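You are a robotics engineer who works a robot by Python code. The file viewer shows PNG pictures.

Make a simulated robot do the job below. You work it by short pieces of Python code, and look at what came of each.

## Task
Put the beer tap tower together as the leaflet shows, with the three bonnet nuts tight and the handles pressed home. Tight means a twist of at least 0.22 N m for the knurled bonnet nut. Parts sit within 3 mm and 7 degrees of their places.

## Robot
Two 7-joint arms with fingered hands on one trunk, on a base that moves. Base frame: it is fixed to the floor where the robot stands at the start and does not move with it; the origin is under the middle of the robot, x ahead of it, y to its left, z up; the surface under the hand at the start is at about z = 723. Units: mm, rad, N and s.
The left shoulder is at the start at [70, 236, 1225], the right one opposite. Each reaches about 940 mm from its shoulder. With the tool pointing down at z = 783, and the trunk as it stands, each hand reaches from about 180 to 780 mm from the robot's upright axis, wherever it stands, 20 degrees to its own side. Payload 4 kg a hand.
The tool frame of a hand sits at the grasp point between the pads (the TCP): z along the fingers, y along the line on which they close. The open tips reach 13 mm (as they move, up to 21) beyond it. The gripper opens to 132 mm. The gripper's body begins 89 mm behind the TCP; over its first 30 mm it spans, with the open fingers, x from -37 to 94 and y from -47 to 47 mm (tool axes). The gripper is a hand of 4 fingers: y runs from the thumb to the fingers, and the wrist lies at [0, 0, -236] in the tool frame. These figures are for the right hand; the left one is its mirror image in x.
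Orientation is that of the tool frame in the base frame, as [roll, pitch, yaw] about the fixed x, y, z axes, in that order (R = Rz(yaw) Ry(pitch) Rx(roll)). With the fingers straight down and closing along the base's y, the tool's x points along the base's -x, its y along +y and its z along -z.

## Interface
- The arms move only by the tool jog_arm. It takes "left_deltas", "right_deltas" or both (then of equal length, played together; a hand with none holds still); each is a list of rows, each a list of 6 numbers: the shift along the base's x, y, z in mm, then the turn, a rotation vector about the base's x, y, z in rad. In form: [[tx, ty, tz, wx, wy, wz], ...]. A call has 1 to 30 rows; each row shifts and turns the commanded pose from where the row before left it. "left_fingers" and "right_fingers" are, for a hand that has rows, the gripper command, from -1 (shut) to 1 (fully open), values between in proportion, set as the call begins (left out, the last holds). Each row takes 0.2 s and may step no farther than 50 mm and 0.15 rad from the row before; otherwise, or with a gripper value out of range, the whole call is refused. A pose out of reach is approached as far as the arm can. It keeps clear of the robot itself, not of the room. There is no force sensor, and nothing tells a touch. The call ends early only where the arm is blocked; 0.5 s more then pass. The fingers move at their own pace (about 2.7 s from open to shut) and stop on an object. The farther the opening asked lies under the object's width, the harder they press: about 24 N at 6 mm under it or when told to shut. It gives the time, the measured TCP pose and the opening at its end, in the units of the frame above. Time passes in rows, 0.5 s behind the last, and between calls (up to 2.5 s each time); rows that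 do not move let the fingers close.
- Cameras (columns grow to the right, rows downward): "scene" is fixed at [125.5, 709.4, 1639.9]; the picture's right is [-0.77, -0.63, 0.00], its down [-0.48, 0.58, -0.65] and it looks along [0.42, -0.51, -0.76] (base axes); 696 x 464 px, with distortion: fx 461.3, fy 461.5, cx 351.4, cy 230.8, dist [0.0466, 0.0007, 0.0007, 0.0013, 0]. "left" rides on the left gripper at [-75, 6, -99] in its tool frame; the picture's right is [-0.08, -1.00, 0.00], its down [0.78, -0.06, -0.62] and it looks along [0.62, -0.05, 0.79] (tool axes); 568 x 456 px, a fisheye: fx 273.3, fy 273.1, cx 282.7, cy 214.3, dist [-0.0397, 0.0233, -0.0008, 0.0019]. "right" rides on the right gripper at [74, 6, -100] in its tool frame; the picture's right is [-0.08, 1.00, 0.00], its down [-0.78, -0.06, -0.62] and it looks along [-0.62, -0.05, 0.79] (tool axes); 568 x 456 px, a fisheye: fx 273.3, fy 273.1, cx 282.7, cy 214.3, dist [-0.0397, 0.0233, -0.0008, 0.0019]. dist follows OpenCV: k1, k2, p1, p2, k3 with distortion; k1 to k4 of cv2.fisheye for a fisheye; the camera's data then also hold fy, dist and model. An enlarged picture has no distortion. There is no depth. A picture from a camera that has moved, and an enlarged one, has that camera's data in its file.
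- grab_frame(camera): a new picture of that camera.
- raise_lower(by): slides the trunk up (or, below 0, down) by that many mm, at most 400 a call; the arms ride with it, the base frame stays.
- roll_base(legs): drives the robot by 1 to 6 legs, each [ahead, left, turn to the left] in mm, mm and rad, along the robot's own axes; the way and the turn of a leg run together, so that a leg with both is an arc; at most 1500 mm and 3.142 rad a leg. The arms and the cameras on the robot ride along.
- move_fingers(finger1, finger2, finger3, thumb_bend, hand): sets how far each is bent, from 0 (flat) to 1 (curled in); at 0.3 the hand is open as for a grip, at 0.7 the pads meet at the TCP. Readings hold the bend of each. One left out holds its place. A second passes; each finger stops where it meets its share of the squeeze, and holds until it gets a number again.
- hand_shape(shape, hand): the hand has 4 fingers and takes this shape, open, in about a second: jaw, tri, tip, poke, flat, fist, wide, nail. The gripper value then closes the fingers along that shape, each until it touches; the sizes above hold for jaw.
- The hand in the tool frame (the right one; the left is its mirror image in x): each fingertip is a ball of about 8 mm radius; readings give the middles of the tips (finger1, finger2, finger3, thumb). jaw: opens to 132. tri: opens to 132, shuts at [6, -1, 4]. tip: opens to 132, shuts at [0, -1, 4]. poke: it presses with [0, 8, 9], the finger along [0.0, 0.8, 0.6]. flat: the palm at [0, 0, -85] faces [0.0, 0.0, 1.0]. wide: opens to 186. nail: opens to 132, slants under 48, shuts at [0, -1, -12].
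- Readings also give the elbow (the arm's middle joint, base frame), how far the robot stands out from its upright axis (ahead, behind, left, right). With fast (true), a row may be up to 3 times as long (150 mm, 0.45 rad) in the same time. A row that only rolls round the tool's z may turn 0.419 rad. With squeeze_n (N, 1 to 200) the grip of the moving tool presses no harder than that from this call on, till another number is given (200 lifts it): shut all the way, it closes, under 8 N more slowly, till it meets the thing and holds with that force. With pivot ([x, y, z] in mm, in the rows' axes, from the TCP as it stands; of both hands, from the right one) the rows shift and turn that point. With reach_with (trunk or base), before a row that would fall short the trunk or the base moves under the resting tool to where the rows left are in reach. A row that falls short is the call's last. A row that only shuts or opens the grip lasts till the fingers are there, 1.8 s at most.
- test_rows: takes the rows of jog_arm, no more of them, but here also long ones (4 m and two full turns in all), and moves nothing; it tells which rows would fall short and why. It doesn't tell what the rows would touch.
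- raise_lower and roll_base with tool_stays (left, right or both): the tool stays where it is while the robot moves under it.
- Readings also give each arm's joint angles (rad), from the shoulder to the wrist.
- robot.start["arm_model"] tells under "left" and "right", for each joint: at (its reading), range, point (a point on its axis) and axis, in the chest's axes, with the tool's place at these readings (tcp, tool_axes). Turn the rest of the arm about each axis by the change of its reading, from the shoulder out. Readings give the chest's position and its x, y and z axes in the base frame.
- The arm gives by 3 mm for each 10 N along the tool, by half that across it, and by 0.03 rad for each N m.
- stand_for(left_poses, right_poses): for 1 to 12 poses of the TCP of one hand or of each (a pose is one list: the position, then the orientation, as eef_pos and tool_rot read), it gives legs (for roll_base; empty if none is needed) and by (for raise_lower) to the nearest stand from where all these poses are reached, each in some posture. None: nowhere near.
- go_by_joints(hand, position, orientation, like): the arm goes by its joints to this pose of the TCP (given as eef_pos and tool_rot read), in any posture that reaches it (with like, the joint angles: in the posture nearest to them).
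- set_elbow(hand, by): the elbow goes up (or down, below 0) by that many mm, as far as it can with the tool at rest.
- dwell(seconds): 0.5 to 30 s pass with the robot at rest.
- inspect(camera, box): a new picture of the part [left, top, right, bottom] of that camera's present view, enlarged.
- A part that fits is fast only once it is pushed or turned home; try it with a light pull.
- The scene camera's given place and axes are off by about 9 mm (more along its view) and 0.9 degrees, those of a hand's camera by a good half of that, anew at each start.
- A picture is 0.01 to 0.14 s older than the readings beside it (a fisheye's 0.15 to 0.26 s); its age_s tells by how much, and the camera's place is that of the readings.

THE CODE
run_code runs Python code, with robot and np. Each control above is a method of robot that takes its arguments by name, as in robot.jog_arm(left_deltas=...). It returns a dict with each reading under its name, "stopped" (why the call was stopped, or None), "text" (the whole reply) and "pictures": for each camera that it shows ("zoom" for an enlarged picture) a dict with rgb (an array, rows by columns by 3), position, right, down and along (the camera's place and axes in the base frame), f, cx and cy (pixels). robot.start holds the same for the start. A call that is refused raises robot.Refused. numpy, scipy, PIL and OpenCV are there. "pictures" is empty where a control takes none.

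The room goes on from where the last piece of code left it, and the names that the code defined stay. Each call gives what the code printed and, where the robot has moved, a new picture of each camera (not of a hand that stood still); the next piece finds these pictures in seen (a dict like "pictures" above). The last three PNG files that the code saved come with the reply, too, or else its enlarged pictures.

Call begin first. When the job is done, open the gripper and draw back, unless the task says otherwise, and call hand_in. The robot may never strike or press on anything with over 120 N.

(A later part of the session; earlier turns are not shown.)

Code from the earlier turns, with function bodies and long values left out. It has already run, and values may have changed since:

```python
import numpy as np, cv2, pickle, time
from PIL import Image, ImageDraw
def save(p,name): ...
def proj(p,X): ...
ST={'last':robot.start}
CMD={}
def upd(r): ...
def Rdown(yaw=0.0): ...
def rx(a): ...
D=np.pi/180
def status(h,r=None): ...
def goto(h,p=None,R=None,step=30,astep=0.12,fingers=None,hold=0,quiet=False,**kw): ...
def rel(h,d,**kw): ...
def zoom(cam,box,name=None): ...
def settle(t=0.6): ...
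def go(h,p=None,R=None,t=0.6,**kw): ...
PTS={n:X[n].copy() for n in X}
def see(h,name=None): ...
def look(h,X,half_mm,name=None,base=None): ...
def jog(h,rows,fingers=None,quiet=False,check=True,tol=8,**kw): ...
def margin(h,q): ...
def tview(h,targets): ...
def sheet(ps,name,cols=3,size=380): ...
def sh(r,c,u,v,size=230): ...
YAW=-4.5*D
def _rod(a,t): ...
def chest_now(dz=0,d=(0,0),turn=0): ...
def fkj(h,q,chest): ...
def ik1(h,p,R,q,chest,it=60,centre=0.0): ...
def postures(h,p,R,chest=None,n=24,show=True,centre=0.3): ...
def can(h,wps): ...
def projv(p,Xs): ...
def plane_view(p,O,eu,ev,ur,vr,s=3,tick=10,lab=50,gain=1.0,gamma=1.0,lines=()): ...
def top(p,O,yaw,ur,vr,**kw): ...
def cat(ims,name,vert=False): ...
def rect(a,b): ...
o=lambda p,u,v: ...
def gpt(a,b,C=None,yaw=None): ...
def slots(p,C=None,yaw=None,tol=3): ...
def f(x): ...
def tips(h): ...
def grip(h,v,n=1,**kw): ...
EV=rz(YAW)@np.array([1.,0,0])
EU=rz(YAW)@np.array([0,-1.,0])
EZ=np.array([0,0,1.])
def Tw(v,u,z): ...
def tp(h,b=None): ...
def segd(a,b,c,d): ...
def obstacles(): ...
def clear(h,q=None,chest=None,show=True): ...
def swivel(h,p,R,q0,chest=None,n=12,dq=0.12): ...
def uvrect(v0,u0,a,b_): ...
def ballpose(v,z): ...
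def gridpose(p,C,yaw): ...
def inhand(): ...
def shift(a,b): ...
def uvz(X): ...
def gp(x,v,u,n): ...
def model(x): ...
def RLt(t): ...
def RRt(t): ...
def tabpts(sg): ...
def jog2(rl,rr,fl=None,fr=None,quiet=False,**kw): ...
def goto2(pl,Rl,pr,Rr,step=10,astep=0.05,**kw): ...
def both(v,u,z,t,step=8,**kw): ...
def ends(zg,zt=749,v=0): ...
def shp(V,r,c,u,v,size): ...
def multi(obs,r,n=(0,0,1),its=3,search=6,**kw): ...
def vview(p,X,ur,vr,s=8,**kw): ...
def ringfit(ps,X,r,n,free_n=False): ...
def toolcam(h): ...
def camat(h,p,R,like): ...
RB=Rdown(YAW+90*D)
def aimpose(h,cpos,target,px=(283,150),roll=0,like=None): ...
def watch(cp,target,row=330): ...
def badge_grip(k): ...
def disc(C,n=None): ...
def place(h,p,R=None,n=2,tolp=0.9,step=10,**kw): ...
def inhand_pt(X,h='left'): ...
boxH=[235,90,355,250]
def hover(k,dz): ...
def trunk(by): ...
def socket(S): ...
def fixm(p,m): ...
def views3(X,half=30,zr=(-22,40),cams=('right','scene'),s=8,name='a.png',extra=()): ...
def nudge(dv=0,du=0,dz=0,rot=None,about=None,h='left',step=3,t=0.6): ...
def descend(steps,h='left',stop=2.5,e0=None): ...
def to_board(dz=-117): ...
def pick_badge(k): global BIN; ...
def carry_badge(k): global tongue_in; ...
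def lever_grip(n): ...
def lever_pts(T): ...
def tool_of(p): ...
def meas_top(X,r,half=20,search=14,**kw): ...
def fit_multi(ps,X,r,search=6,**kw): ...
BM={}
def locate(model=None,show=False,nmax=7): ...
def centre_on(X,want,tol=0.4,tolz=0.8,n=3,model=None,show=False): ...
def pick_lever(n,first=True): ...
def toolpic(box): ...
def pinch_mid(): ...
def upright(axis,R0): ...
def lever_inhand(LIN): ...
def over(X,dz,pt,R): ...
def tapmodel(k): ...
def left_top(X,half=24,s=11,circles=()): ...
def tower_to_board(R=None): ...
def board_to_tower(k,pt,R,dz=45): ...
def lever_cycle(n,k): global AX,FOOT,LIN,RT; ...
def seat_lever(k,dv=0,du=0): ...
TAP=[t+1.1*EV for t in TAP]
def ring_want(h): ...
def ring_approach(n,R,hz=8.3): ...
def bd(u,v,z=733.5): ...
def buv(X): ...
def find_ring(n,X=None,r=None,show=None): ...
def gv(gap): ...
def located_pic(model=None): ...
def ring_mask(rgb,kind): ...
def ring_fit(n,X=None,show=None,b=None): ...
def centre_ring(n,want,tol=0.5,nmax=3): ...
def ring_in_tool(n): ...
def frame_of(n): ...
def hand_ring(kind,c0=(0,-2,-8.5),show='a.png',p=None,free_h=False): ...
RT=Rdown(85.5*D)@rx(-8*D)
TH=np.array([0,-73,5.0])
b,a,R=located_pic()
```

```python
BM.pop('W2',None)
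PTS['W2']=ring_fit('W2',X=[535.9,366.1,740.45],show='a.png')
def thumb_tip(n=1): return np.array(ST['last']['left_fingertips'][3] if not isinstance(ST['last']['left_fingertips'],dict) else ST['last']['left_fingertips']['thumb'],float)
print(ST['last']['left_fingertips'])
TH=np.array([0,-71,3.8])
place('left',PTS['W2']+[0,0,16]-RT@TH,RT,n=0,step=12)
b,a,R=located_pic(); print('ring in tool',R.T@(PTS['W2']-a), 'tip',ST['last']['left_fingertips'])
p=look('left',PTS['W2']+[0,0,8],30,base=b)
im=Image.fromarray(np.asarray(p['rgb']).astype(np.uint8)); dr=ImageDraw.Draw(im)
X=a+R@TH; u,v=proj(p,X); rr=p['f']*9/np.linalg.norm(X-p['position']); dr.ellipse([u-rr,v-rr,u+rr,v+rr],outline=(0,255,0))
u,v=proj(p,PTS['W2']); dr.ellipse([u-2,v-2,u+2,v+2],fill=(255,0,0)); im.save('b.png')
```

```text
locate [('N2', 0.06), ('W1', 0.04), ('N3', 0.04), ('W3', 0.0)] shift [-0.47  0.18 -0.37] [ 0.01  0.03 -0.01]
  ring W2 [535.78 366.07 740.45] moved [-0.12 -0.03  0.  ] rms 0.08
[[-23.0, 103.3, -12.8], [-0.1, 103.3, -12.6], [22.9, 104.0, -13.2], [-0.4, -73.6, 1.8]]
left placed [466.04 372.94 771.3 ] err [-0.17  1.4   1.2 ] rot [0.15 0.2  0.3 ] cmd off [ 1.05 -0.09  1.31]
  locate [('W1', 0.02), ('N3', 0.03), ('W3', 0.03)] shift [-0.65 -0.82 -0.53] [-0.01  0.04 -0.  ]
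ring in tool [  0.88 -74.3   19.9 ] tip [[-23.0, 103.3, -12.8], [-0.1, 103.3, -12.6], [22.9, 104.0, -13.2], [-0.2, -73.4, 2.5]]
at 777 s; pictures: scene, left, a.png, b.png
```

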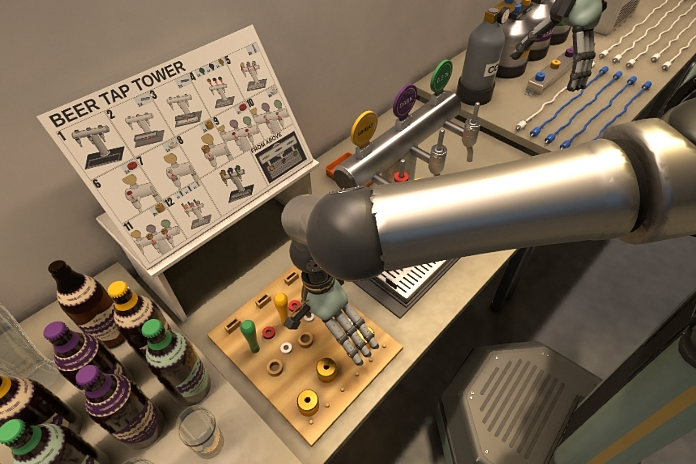

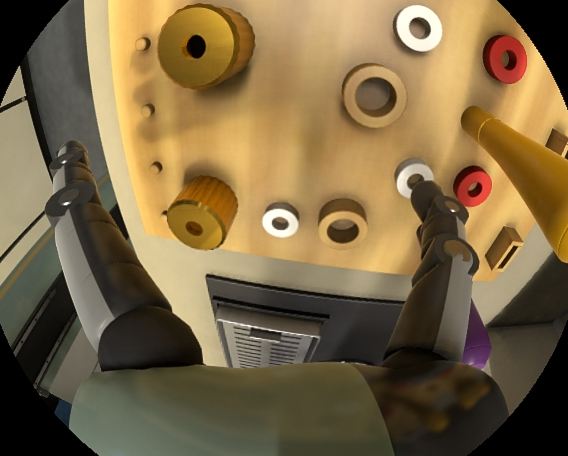

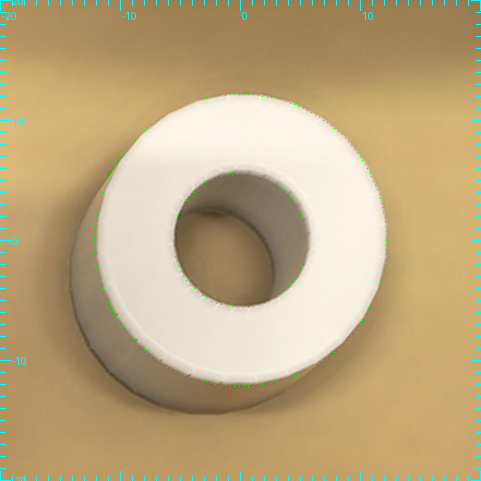

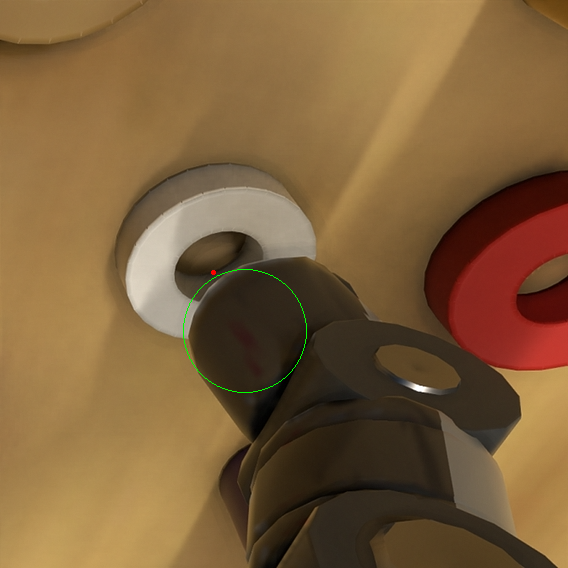

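```python
TH=np.array([-0.2,-73.4,2.6])
def thumb_off(X):
    b,a,R=located_pic(); d=a+R@TH-np.array(X); print('  thumb ball from ring top: u %.1f v %.1f z %.1f'%(d@EU,d@EV,d[2]),'cmd z %.1f'%CMD['left'][0][2],'true z %.1f'%a[2],ST['last']['left_fingertips'][3]); return d
d=thumb_off(PTS['W2']); rel('left',-d+[0,0,11.5],step=3,quiet=True); settle(0.5); d=thumb_off(PTS['W2'])
for s_ in (1.5,1.5,1.5):
    rel('left',[0,0,-s_],quiet=True); settle(0.5); d=thumb_off(PTS['W2'])
look('left',PTS['W2']+[0,0,4],30,name='b.png')
```

```text
locate [('W1', 0.02), ('N3', 0.03), ('W3', 0.03)] shift [-0.65 -0.82 -0.53] [-0.01  0.04 -0.  ]
  thumb ball from ring top: u -1.1 v 1.6 z 17.3 cmd z 771.4 true z 770.8 [-0.2, -73.4, 2.5]
  locate [('N2', 0.07), ('W1', 0.03), ('N3', 0.04), ('W3', 0.03)] shift [-0.01 -0.22 -0.5 ] [-0.02  0.02  0.  ]
  thumb ball from ring top: u -0.8 v 0.8 z 12.2 cmd z 765.7 true z 765.7 [-0.3, -71.0, 3.2]
  locate [('N2', 0.09), ('W1', 0.03), ('N3', 0.05), ('W3', 0.04)] shift [ 0.13 -0.71 -0.64] [-0.03  0.02  0.  ]
  thumb ball from ring top: u -0.2 v 0.4 z 10.5 cmd z 764.2 true z 764.1 [0.6, -67.8, 4.3]
  locate [('N2', 0.03), ('N3', 0.03), ('W3', 0.03)] shift [-1.09 -0.16 -0.49] [ 0.01  0.03 -0.04]
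  thumb ball from ring top: u -0.2 v -0.1 z 8.8 cmd z 762.7 true z 762.3 [0.1, -71.3, 2.1]
  locate [('N2', 0.33), ('W1', 0.08), ('N3', 0.1), ('W3', 0.05)] shift [ 0.2   0.45 -0.54] [-0.02  0.02 -0.05]
  thumb ball from ring top: u -0.2 v 0.8 z 8.2 cmd z 761.2 true z 761.4 [0.0, -71.2, 1.7]
at 782 s; pictures: scene, left, b.png
```

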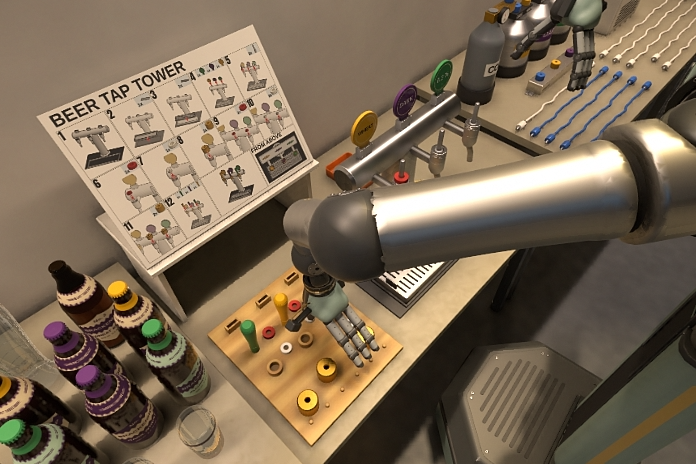

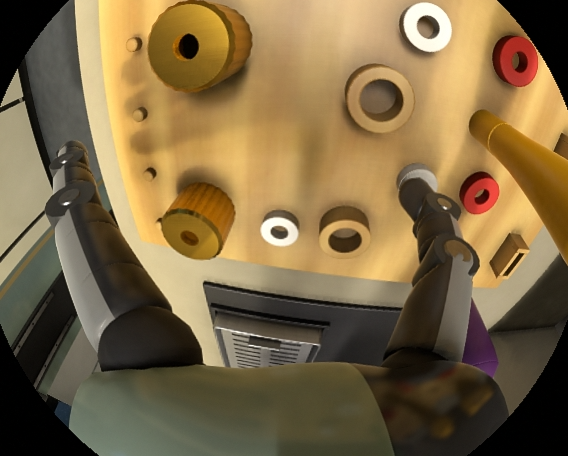

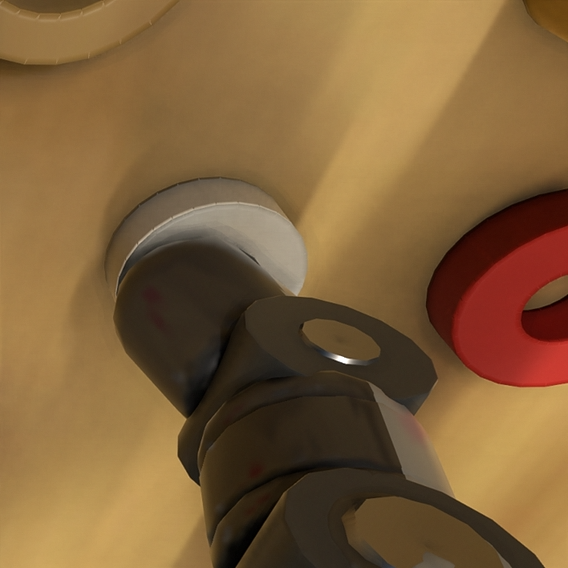

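```python
rel('left',[0,0,-1.0],quiet=True)
rel('left',-20*EV-2*EU,step=4,quiet=True); settle(0.5); X=PTS['W2']-20*EV-2*EU; d=thumb_off(X)
look('left',X+[0,0,4],30,name='b.png')
```

```text
locate [('N3', 0.05), ('W3', 0.06)] shift [-0.42 -0.34 -0.29] [0.01 0.05 0.01]
  thumb ball from ring top: u 0.2 v 0.8 z 8.4 cmd z 760.2 true z 761.3 [-0.2, -71.9, 4.3]
at 785 s; pictures: scene, left, b.png
```

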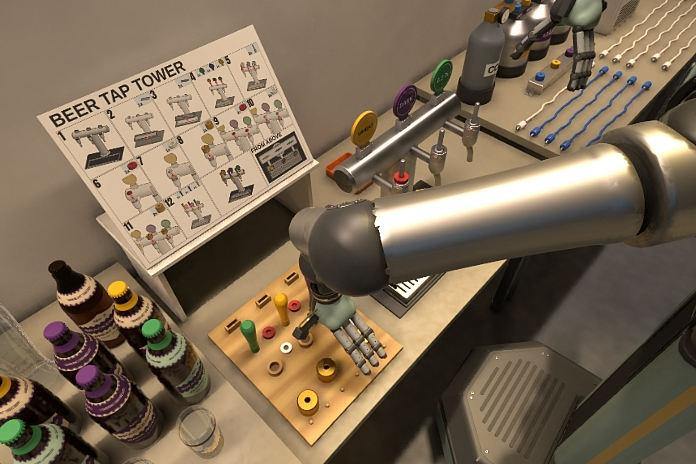

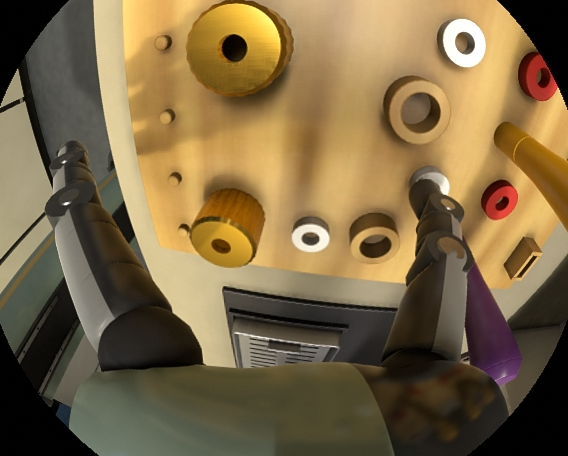

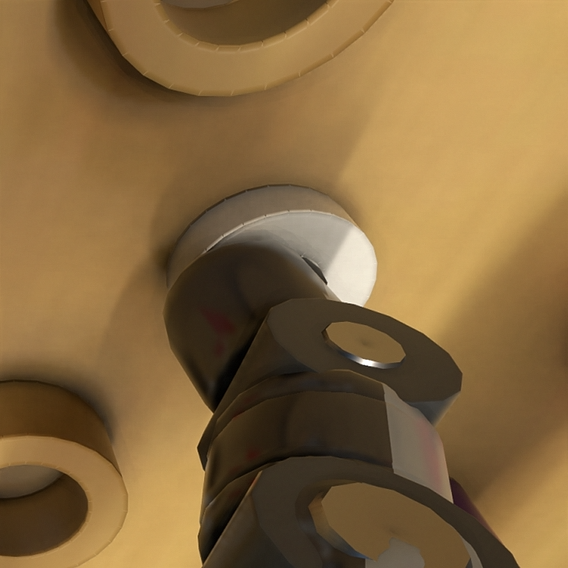

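```python
tgt=bd(22,-34,740.45)
rel('left',tgt-X,step=6,quiet=True); settle(0.7); d=thumb_off(tgt); p1=look('left',tgt+[0,0,4],30)
rel('left',[0,0,25],step=12,quiet=True); settle(0.5); p2=look('left',tgt,30)
cat([p1,p2],'a.png')
```

```text
locate [('N3', 0.03), ('W3', 0.03)] shift [ 0.01 -0.14 -0.16] [ 0.01  0.02 -0.  ]
  thumb ball from ring top: u -0.3 v 1.6 z 8.0 cmd z 760.2 true z 760.9 [-0.3, -73.1, 4.1]
at 791 s; pictures: scene, left, a.png
```

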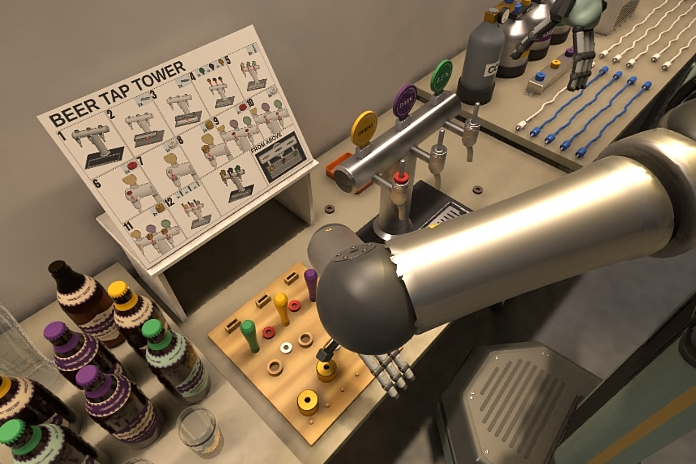

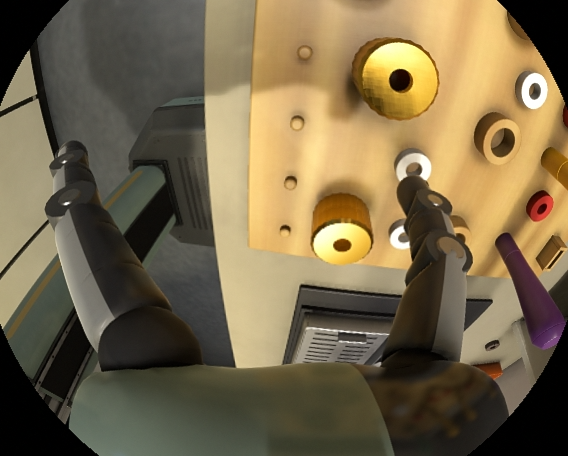

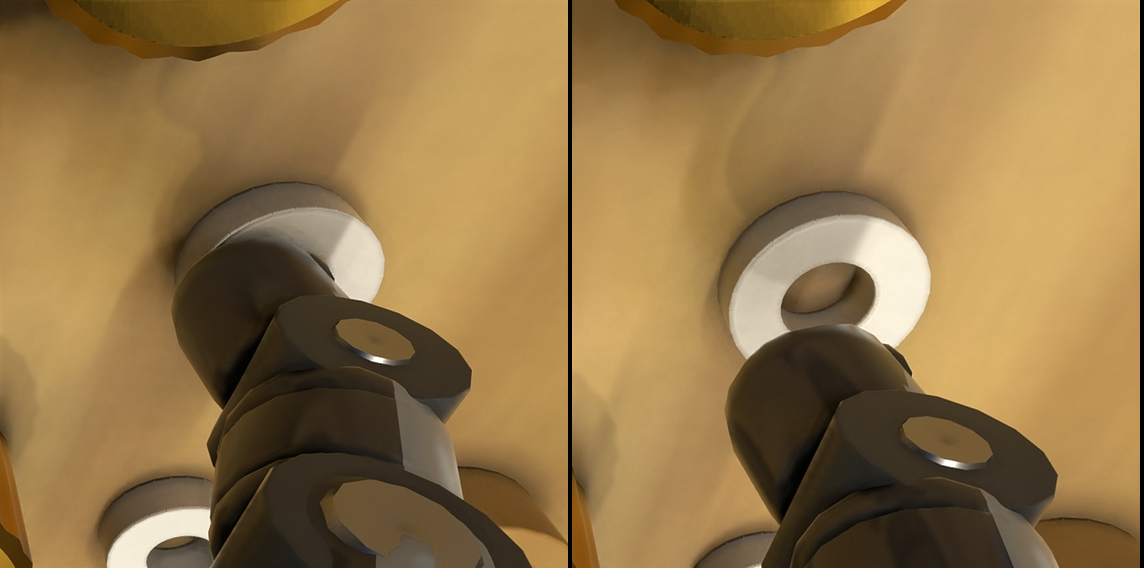

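```python
PTS['W2']=bd(22,-34,740.45)
def thumb_on(n,hover=True):
    X=PTS[n]
    if hover:
        goto('left',X+[0,0,45]-RT@TH,RT,step=20,quiet=True); settle(0.5)
    place('left',X+[0,0,16]-RT@TH,RT,n=0,step=12)
    d=thumb_off(X); rel('left',-d+[0,0,11.0],step=3,quiet=True); settle(0.5); d=thumb_off(X)
    rel('left',[-0.7*d[0],-0.7*d[1],-(d[2]-6.3)],step=2.5,quiet=True); settle(0.5); d=thumb_off(X); return d
def thumb_drag(n,way):
    X=PTS[n].copy()
    for u,v in way:
        t=bd(u,v,X[2]); rel('left',t-X,step=6,quiet=True); X=t
    settle(0.7); PTS[n]=X
w3=BM.pop('W3')
rel('left',[0,0,15],quiet=True)
thumb_on('W3')
thumb_drag('W3',[(109,-22)]); p1=look('left',PTS['W3']+[0,0,4],30)
rel('left',[0,0,30],step=12,quiet=True); rel('left',25*EU,step=12,quiet=True); settle(0.5)
b,a,R=located_pic(); p=look('left',PTS['W3'],40,base=b)
cat([p1,top(p,bd(109,-22,732.6),YAW,(-25,25),(-25,25),s=11,tick=1,lab=10,gamma=.8)],'a.png')
```

```text
left placed [383.13 331.9  769.43] err [0.51 0.42 0.21] rot [ 0.01  0.15 -0.02] cmd off [ 0.04 -1.04  0.06]
  locate [('N3', 0.01)] shift [-0.82  0.19 -0.18] [ 0.01  0.02 -0.01]
  thumb ball from ring top: u -0.6 v -0.4 z 15.8 cmd z 769.3 true z 769.2 [0.1, -65.6, 7.3]
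  locate [('N3', 0.01)] shift [ 1.06 -0.05  0.1 ] [-0.   -0.03  0.01]
  thumb ball from ring top: u 0.8 v 0.0 z 12.0 cmd z 764.5 true z 765.1 [-0.4, -61.3, 8.4]
  locate [('N3', 0.01)] shift [-0.3  -0.07  0.  ] [-0.    0.01 -0.01]
  thumb ball from ring top: u 0.4 v 0.1 z 13.4 cmd z 758.9 true z 764.9 [-0.8, -60.7, 7.9]
  locate [('N3', 0.01)] shift [-0.34 -0.07 -0.04] [-0.    0.02 -0.  ]
at 802 s; pictures: scene, left, a.png
```

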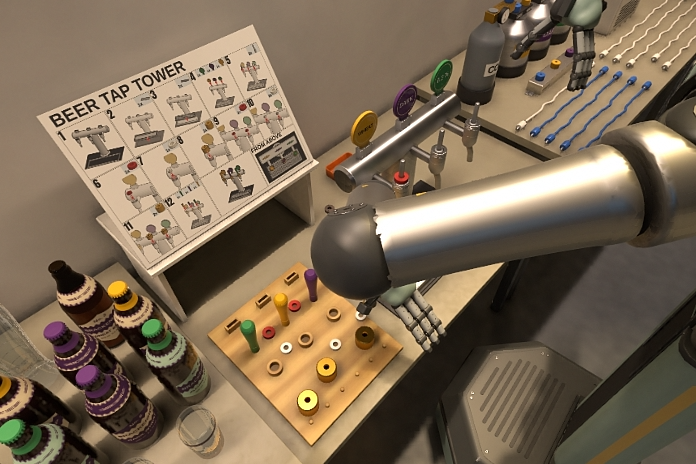

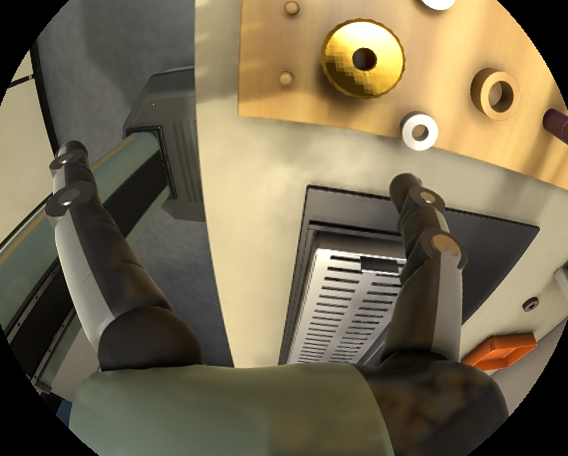

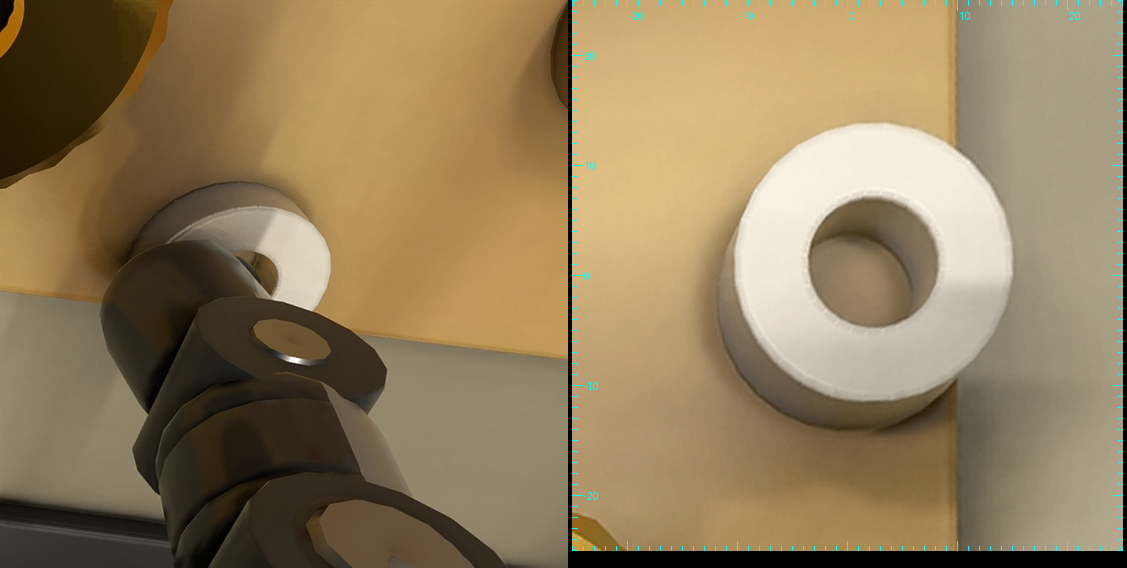

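```python
PTS['W3']=bd(109.3,-23.6,740.45)
RE=Rdown(15*D)@rx(-6*D); wantE=np.array([0,-1,3.1])
gp=PTS['W3']-RE@wantE
print(can('left',[(gp+[0,0,90],RE),(gp,RE)]))
rel('left',[0,0,45],step=20,quiet=True)
upd(robot.hand_shape(shape='tip',hand='left'))
goto('left',gp+[0,0,90],RE,fingers=gv(36),quiet=True,squeeze_n=12); settle(0.6); status('left'); tips('left')
go('left',gp+[0,0,35],RE); clear('left')
b,a,R=located_pic(); PTS['W3']=ring_fit('W3',b=b,show='a.png')
```

```text
True
left t 807.4 pos [445.8 294.1 834.2] err [-1.92  0.56  0.56] roterr(deg) [ 0.18  0.17 -0.01] gap 36.7 q [ 1.52  0.78 -2.17  1.81 -1.07 -0.21 -1.87] stop None
tip gap 36.7 bend [0.01, 0.59, 0.02, 0.59] [[-23.1, 102.2, -11.2], [0.4, 26.1, 5.1], [23.6, 100.9, -10.7], [0.9, -27.8, 2.5]]
left t 808.9 pos [447.6 296.2 777.8] err [-0.12  2.66 -0.84] roterr(deg) [ 0.2   0.11 -0.01] gap 36.2 q [ 1.41  0.72 -2.19  1.67 -0.96 -0.23 -1.94] stop None
  clear left [(51, 'fore', 'tap0'), (52, 'hand', 'tap0'), (61, 'fore', 'bar')] elbow [ 341.  443. 1278.]
  locate [('N3', 0.02), ('N2', 0.02)] shift [-0.83 -0.21 -0.18] [-0.03  0.02  0.02]
  ring W3 [447.9  293.34 740.45] moved [0.   0.45 0.  ] rms 0.10
at 809 s; pictures: scene, left, a.png
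```

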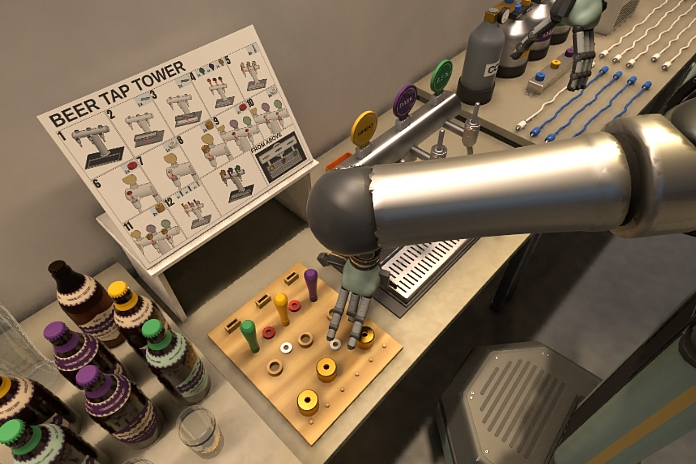

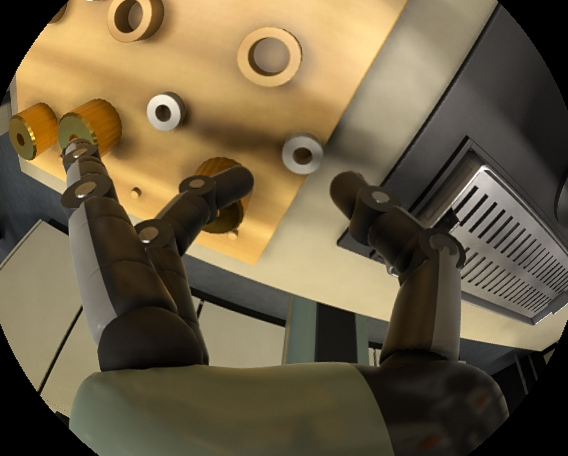

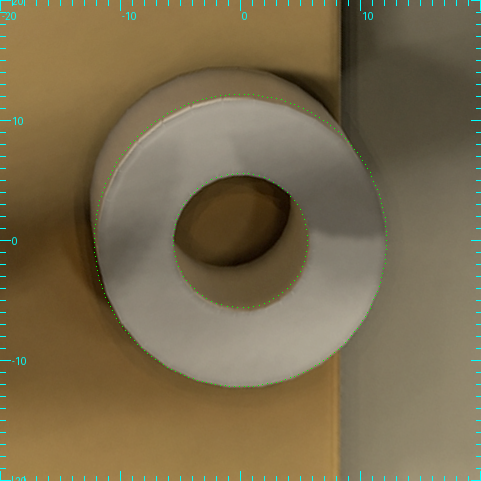

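```python
def centre_X(X,want,tol=0.5,nmax=3,tolz=1.0):
    for i in range(nmax):
        b,a,R=located_pic(); t=R.T@(X-a); e=t-want; print('  in tool',t)
        if np.abs(e).max()>7: raise RuntimeError('far off')
        if (np.abs(e[:2]).max()<tol and abs(e[2])<tolz) or i==nmax-1: break
        rel('left',0.85*(R@e),quiet=True); settle(0.5)
    return t
X=PTS['W3']; gp=X-RE@wantE
place('left',gp+[0,0,12],RE,n=0,step=12)
b,a,R=located_pic(); PTS['W3']=X=ring_fit('W3',b=b)
t=centre_X(X,wantE+RE.T@[0,0,-9],nmax=2)
rel('left',[0,0,-6],step=3,quiet=True); settle(0.5)
t=centre_X(X,wantE+RE.T@[0,0,-3],nmax=2)
for s_ in (1.5,1.2,1.0):
    rel('left',[0,0,-s_],quiet=True); settle(0.5); b,a,R=located_pic(); print(R.T@(X-a),'z %.1f cmd %.1f'%(a[2],CMD['left'][0][2])); tips('left')
save(zoom('left',boxH),'a.png')
```

```text
left placed [446.63 294.27 754.97] err [-1.09  0.28 -0.67] rot [0.23 0.13 0.  ] cmd off [ 0.8  -2.02  0.72]
  locate: nothing seen
  ring W3 [447.7  293.2  740.45] moved [-0.2  -0.13  0.  ] rms 0.10
  locate [('N3', 0.01)] shift [-0.24 -0.15  0.23] [-0.    0.02  0.01]
  in tool [-1.08 -2.84 14.55]
  locate [('N3', 0.01)] shift [ 0.22  0.1  -0.23] [ 0.   -0.02 -0.01]
  in tool [-0.43 -2.29 12.89]
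  locate [('N3', 0.01)] shift [ 0.3  -0.33 -0.49] [-0.01 -0.03  0.01]
  in tool [-0.65 -1.52  7.93]
  locate: nothing seen
  in tool [ 0.01 -0.2   6.07]
  locate: nothing seen
[-1.19 -2.05  4.83] z 745.5 cmd 745.1
tip gap 36.2 bend [0.02, 0.59, 0.02, 0.59] [[-23.3, 100.6, -9.5], [0.4, 26.1, 5.1], [23.6, 100.9, -10.7], [0.9, -27.8, 2.5]]
  locate: nothing seen
[ 0.03 -0.8   3.27] z 743.8 cmd 743.9
tip gap 36.2 bend [0.02, 0.59, 0.02, 0.59] [[-23.3, 100.6, -9.5], [0.4, 26.1, 5.1], [23.6, 100.9, -10.7], [0.9, -27.8, 2.5]]
  locate [('N3', 0.01)] shift [ 0.21 -0.19 -0.34] [-0.01 -0.02  0.01]
[ 0.46 -1.07  3.13] z 743.7 cmd 742.9
tip gap 36.4 bend [0.02, 0.59, 0.02, 0.59] [[-23.3, 100.6, -9.5], [0.4, 26.1, 5.1], [23.6, 100.9, -10.7], [0.9, -27.8, 2.5]]
at 817 s; pictures: scene, left, a.png
```

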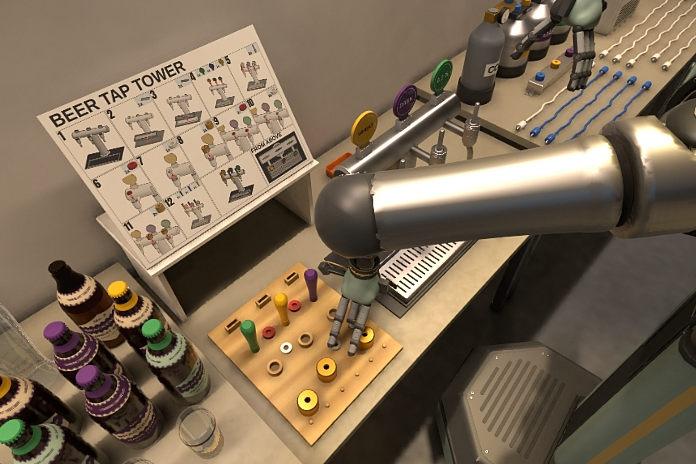

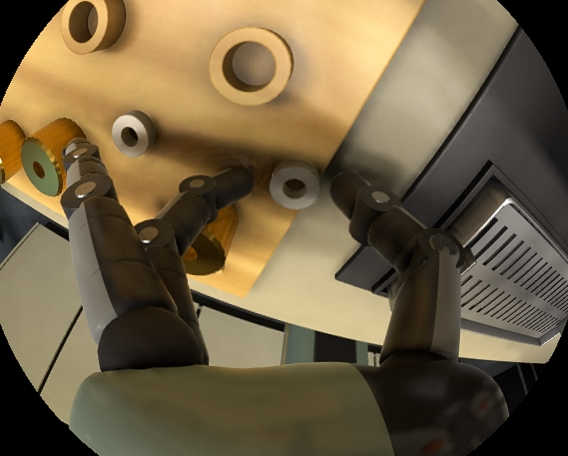

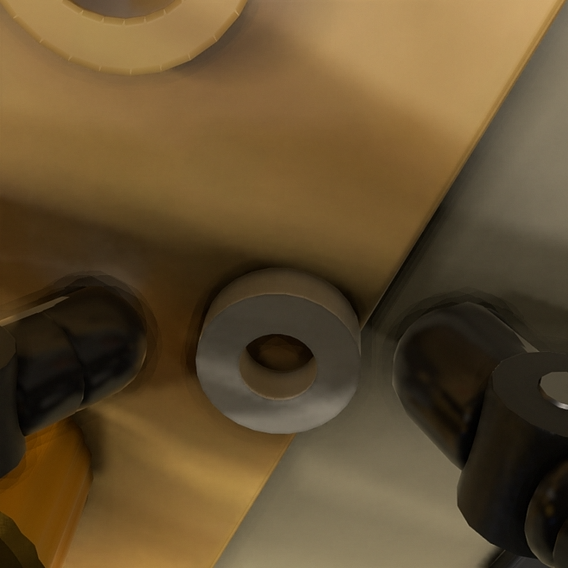

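```python
rel('left',[0,0,0.6],quiet=True)
grip('left',-1,n=2,squeeze_n=7); tips('left'); z0=zoom('left',boxH)
rel('left',[0,0,16],step=8,quiet=True); settle(0.5); tips('left'); z1=zoom('left',boxH)
jog('left',[[0,0,8,0,0,0],[0,0,-8,0,0,0],[8,0,0,0,0,0],[-8,0,0,0,0,0]]*2,quiet=True)
settle(2); tips('left'); z2=zoom('left',boxH); cat([z0,z1,z2],'a.png')
```

```text
tip gap 21.7 bend [0.05, 0.64, 0.06, 0.64] [[-22.2, 98.2, -7.3], [0.4, 18.2, 5.2], [23.3, 97.2, -7.6], [0.2, -18.7, 3.1]]
tip gap 20.8 bend [0.14, 0.64, 0.15, 0.64] [[-22.5, 90.2, -3.3], [0.5, 19.0, 5.1], [22.4, 89.7, -2.3], [0.2, -18.7, 3.1]]
tip gap 20.8 bend [0.14, 0.64, 0.15, 0.64] [[-22.5, 90.2, -3.3], [0.5, 19.0, 5.1], [22.4, 89.7, -2.3], [0.2, -18.7, 3.1]]
at 825 s; pictures: scene, left, a.png
```

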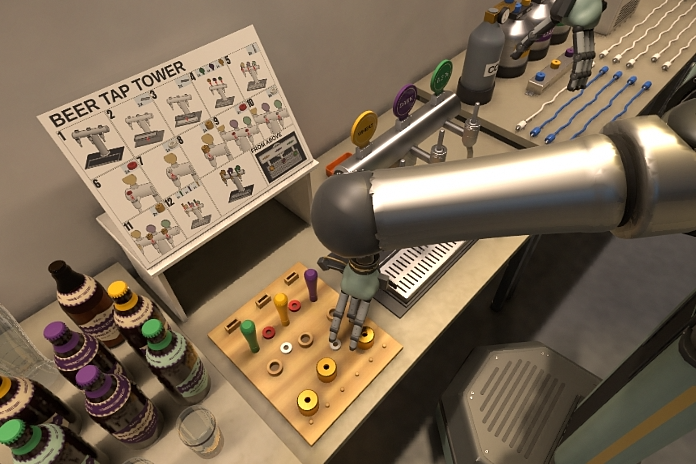

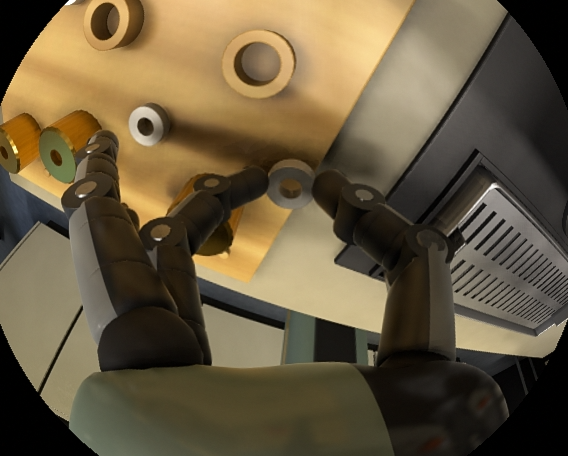

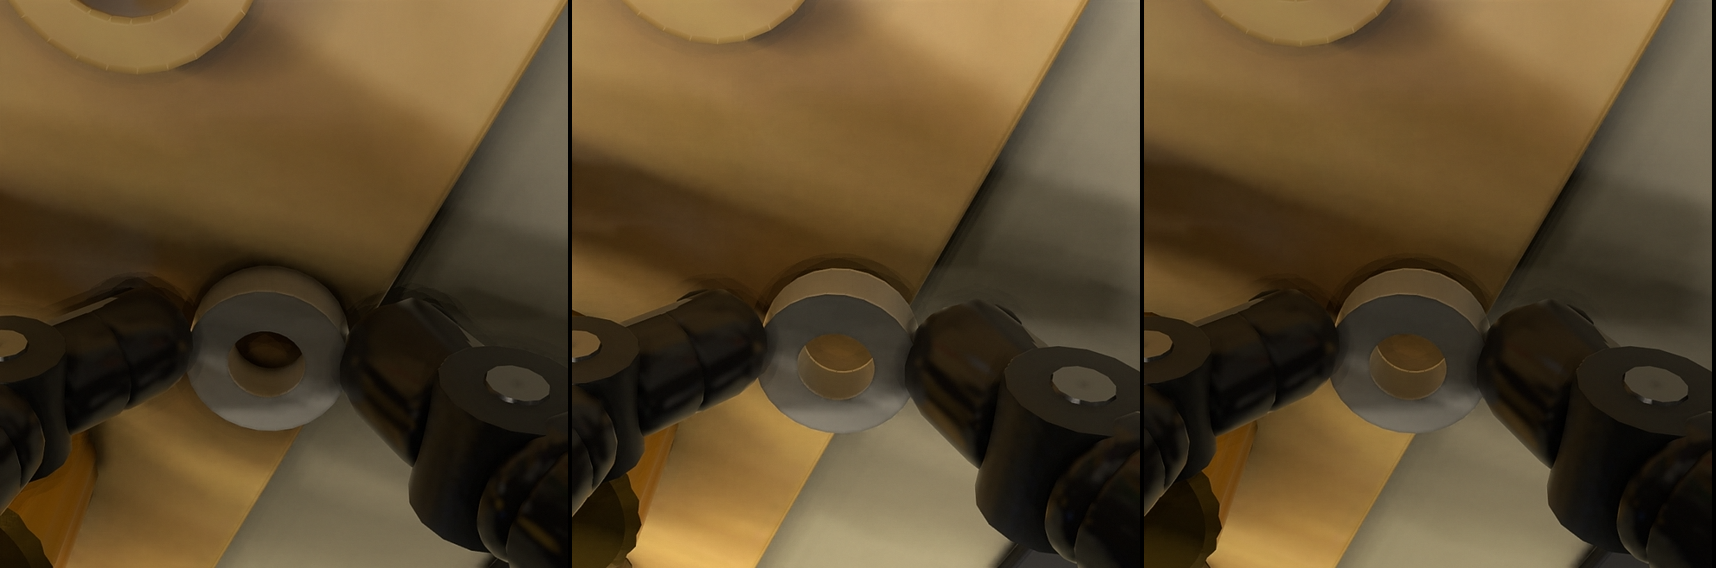

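```python
RW=RB@rx(-6*D); nW=RE.T@(-EZ); topW=np.array([0.3,0.6,3.1]); botW=topW+7.3*nW
def edge_to_tap(k,bot,R,dz=47+9):
    hv=over(TAP[k],dz,bot,R)
    goto('left',[445,310,830],CMD['left'][1],step=12,quiet=True)
    goto('left',[440,320,980],Rdown(55*D)@rx(-6*D),step=18,astep=0.08,quiet=True)
    goto('left',[440,300,1125],R,step=18,astep=0.08,quiet=True)
    goto('left',[hv[0]-4,hv[1],1125],R,step=18,quiet=True)
    goto('left',hv,R,step=8,quiet=True); settle(0.6); status('left'); tips('left')
edge_to_tap(0,botW,RW)
views3(TAP[0]+[0,0,47],half=22,zr=(-14,28),s=12,extra=[zoom('left',boxH)])
```

```text
left t 835.8 pos [ 460.3  159.  1106.8] err [-2.34  2.76  1.28] roterr(deg) [-0.04  0.23 -0.21] gap 20.5 q [ 2.15  0.55 -2.08  1.98 -1.24  0.47 -0.29] stop None
tip gap 20.5 bend [0.14, 0.63, 0.15, 0.64] [[-22.5, 90.2, -3.3], [0.5, 19.0, 5.1], [22.4, 89.7, -2.3], [0.0, -18.2, 3.2]]
right right = v 0.99 u 0.14 elev 11
scene right = v -0.81 u 0.58 elev 41
at 836 s; pictures: scene, left, a.png
```

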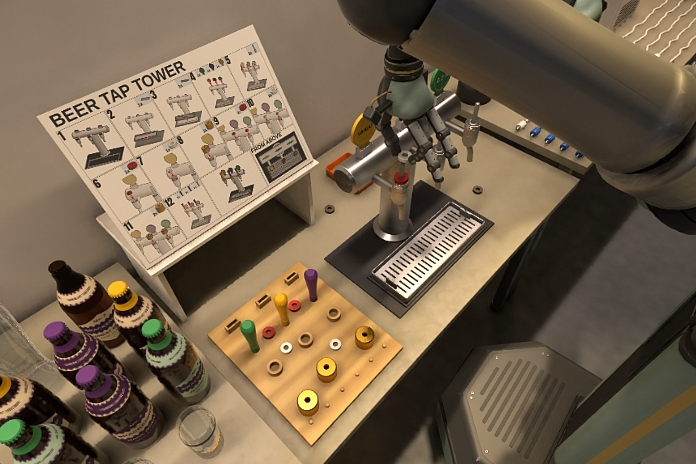

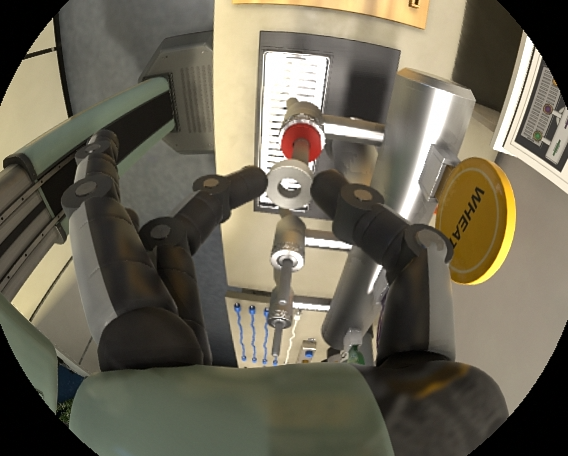

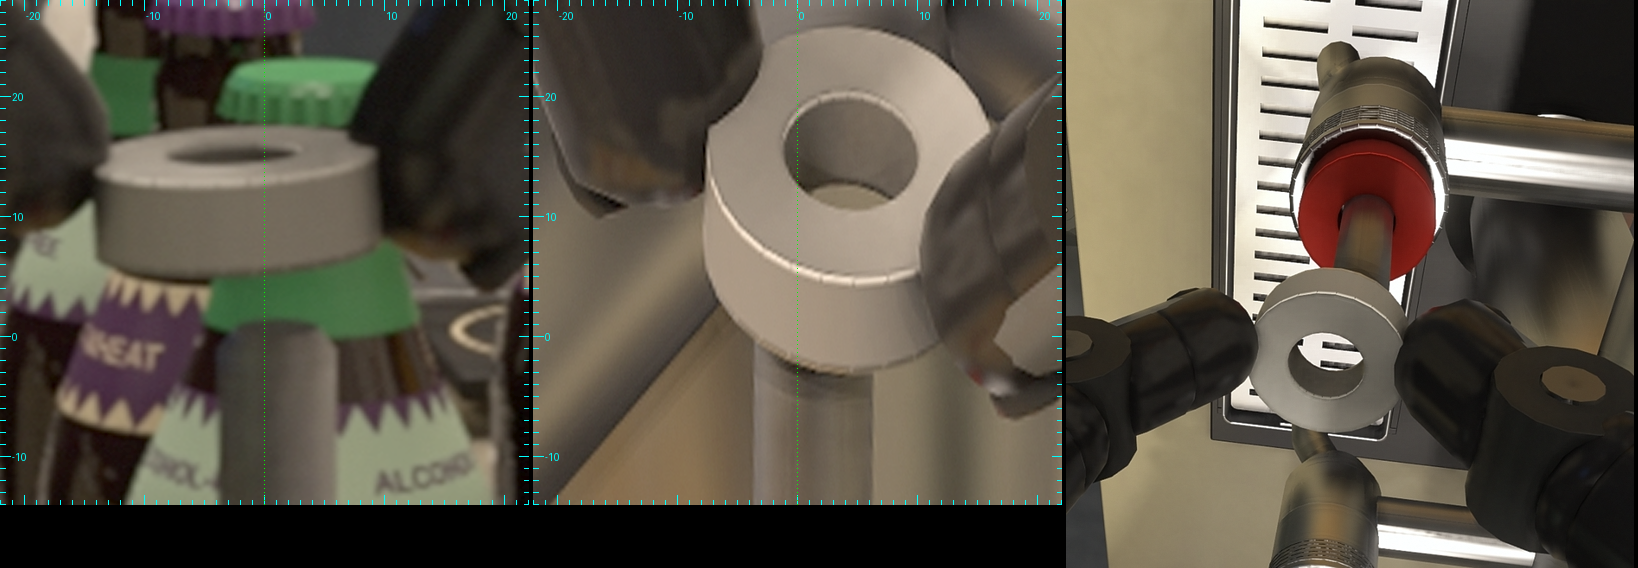

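```python
def solve2(dr,ds,lr=(0.99,0.14),ls=(-0.81,0.58)):
    x=np.linalg.solve(np.array([lr,ls]),[dr,ds]); print('part is off by v %.2f u %.2f'%tuple(x)); return -x
dv,du=solve2(-3.25,2.85)
nudge(dv,du,-3.3,rot=[0,1.8,0],about=botW)
views3(TAP[0]+[0,0,47],half=20,zr=(-14,22),s=13)
```

```text
part is off by v -3.32 u 0.27
left t 837.1 pos [ 464.7  156.9 1101.8] err [-1.59  0.65 -0.39] roterr(deg) [-0.19  0.22 -0.04] gap 20.5 q [ 2.13  0.53 -2.08  1.94 -1.24  0.5  -0.32] stop None
right right = v 0.99 u 0.14 elev 11
scene right = v -0.81 u 0.58 elev 41
at 837 s; pictures: scene, left, a.png
```

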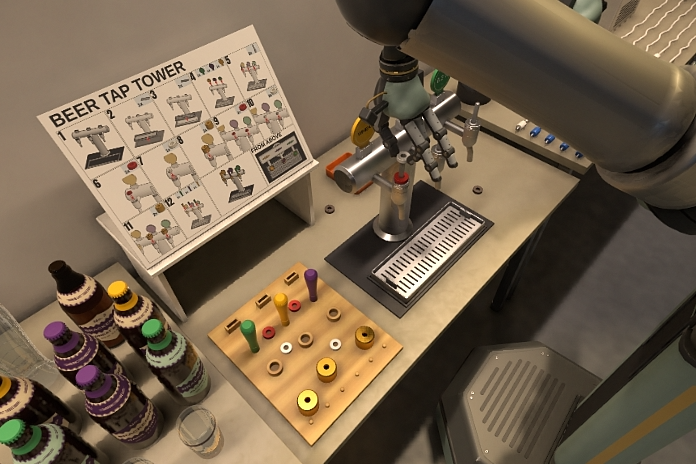

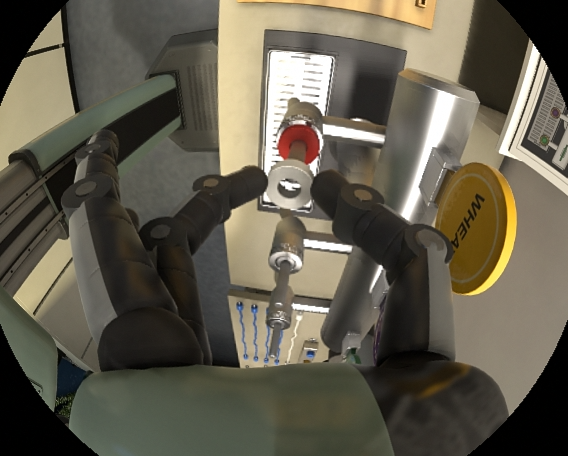

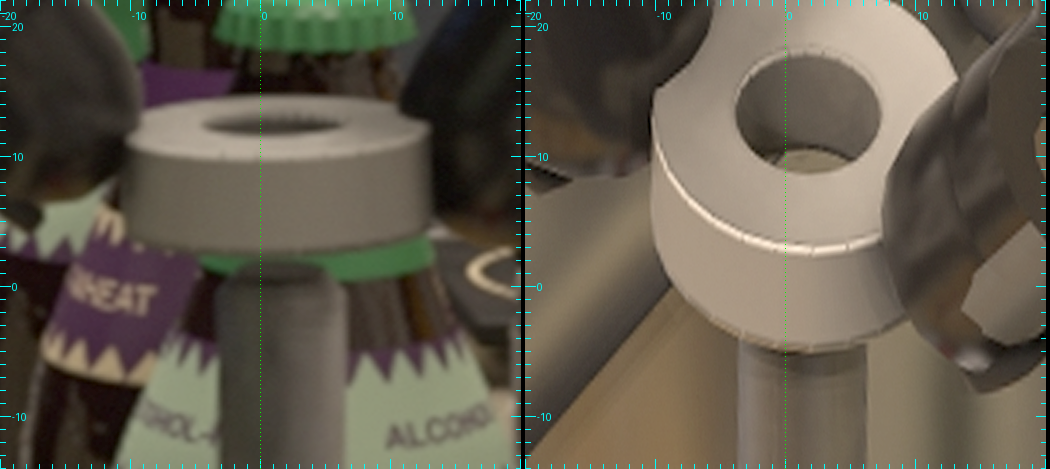

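```python
nudge(0.5,0,-1)
if not descend([4,4,5]):
    descend([10,10,6])
tips('left'); clear('left')
views3(TAP[0]+[0,0,8],half=24,zr=(-20,26),s=11)
```

```text
left t 838.3 pos [ 464.1  157.  1102.2] err [-2.69  0.79  1.01] roterr(deg) [-0.19  0.22 -0.04] gap 20.5 q [ 2.13  0.53 -2.09  1.93 -1.24  0.5  -0.32] stop None
  z 1098.8 lag 0.8 xy err [-2.86  2.46] gap 20.5
  z 1094.5 lag 0.5 xy err [-1.25  1.41] gap 20.5
  z 1089.3 lag 0.3 xy err [-1.75  1.  ] gap 20.1
  z 1079.2 lag -0.1 xy err [-2.9   0.03] gap 20.1
  z 1069.3 lag 0.0 xy err [-2.81  0.86] gap 20.1
  z 1062.8 lag -0.4 xy err [-2.93  1.73] gap 20.1
tip gap 20.1 bend [0.14, 0.63, 0.15, 0.64] [[-22.5, 90.2, -3.3], [0.5, 19.0, 5.1], [22.4, 89.7, -2.3], [0.0, -18.2, 3.2]]
  clear left [(29, 'hand', 'badge0'), (45, 'hand', 'tap0'), (61, 'cam', 'badge0')] elbow [ 355.  382. 1476.]
right right = v 0.99 u 0.14 elev 16
scene right = v -0.81 u 0.58 elev 43
at 847 s; pictures: scene, left, a.png
```

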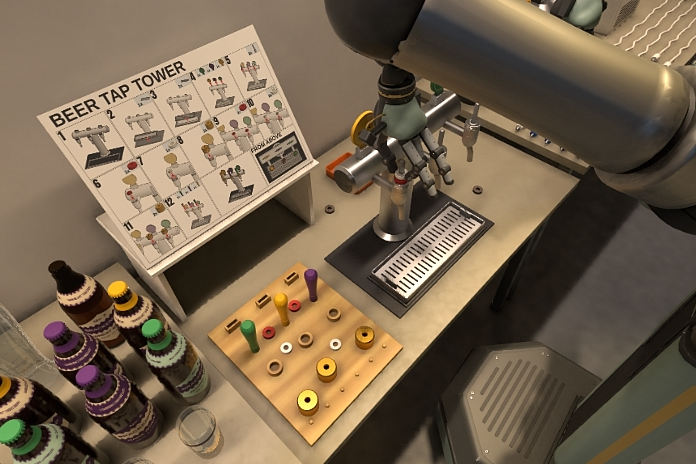

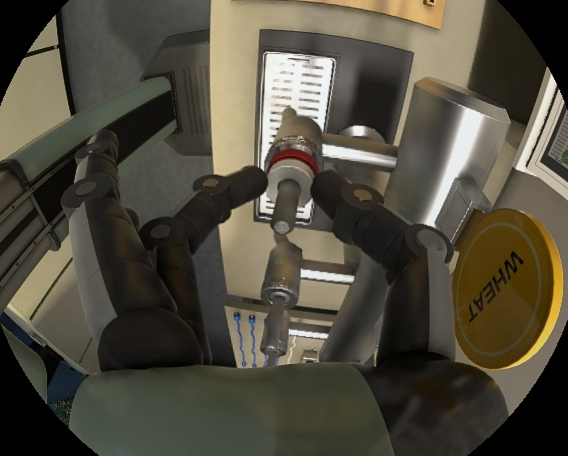

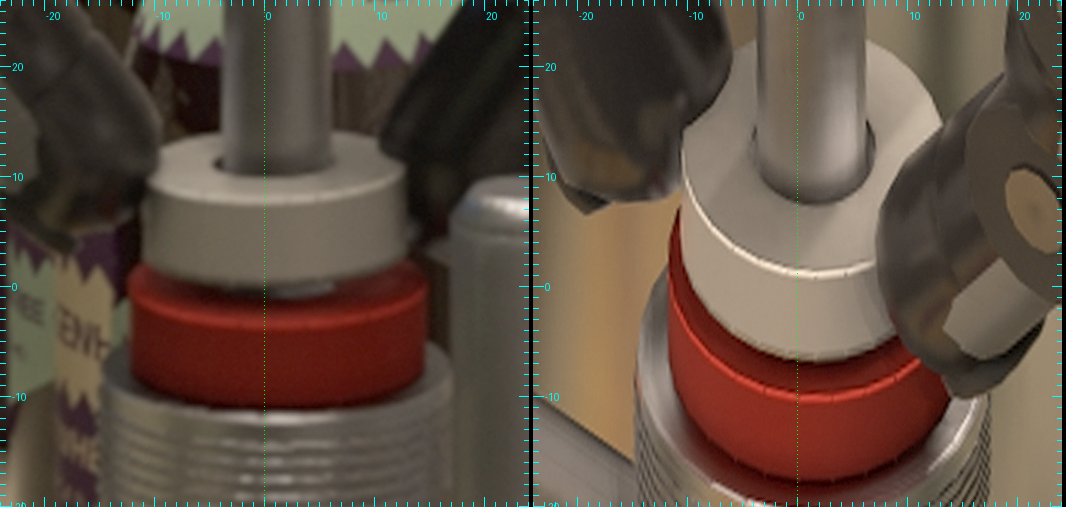

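```python
nudge(0,0,-1.0)
grip('left',gv(38),n=3,squeeze_n=12); tips('left')
rel('left',[0,0,70],step=14,quiet=True); settle(0.5)
views3(TAP[0]+[0,0,0],half=26,zr=(-20,56),s=8)
```

```text
left t 847.6 pos [ 463.8  157.8 1061.7] err [-2.99  1.59  0.51] roterr(deg) [-0.29  0.34  0.02] gap 20.1 q [ 2.06  0.52 -2.13  1.94 -1.18  0.42 -0.31] stop None
tip gap 38.1 bend [0.01, 0.58, 0.06, 0.58] [[-23.1, 103.3, -12.5], [0.0, 27.2, 5.3], [23.8, 97.4, -7.6], [-0.2, -28.3, 3.1]]
right right = v 0.99 u 0.14 elev 16
scene right = v -0.81 u 0.58 elev 43
at 852 s; pictures: scene, left, a.png
```

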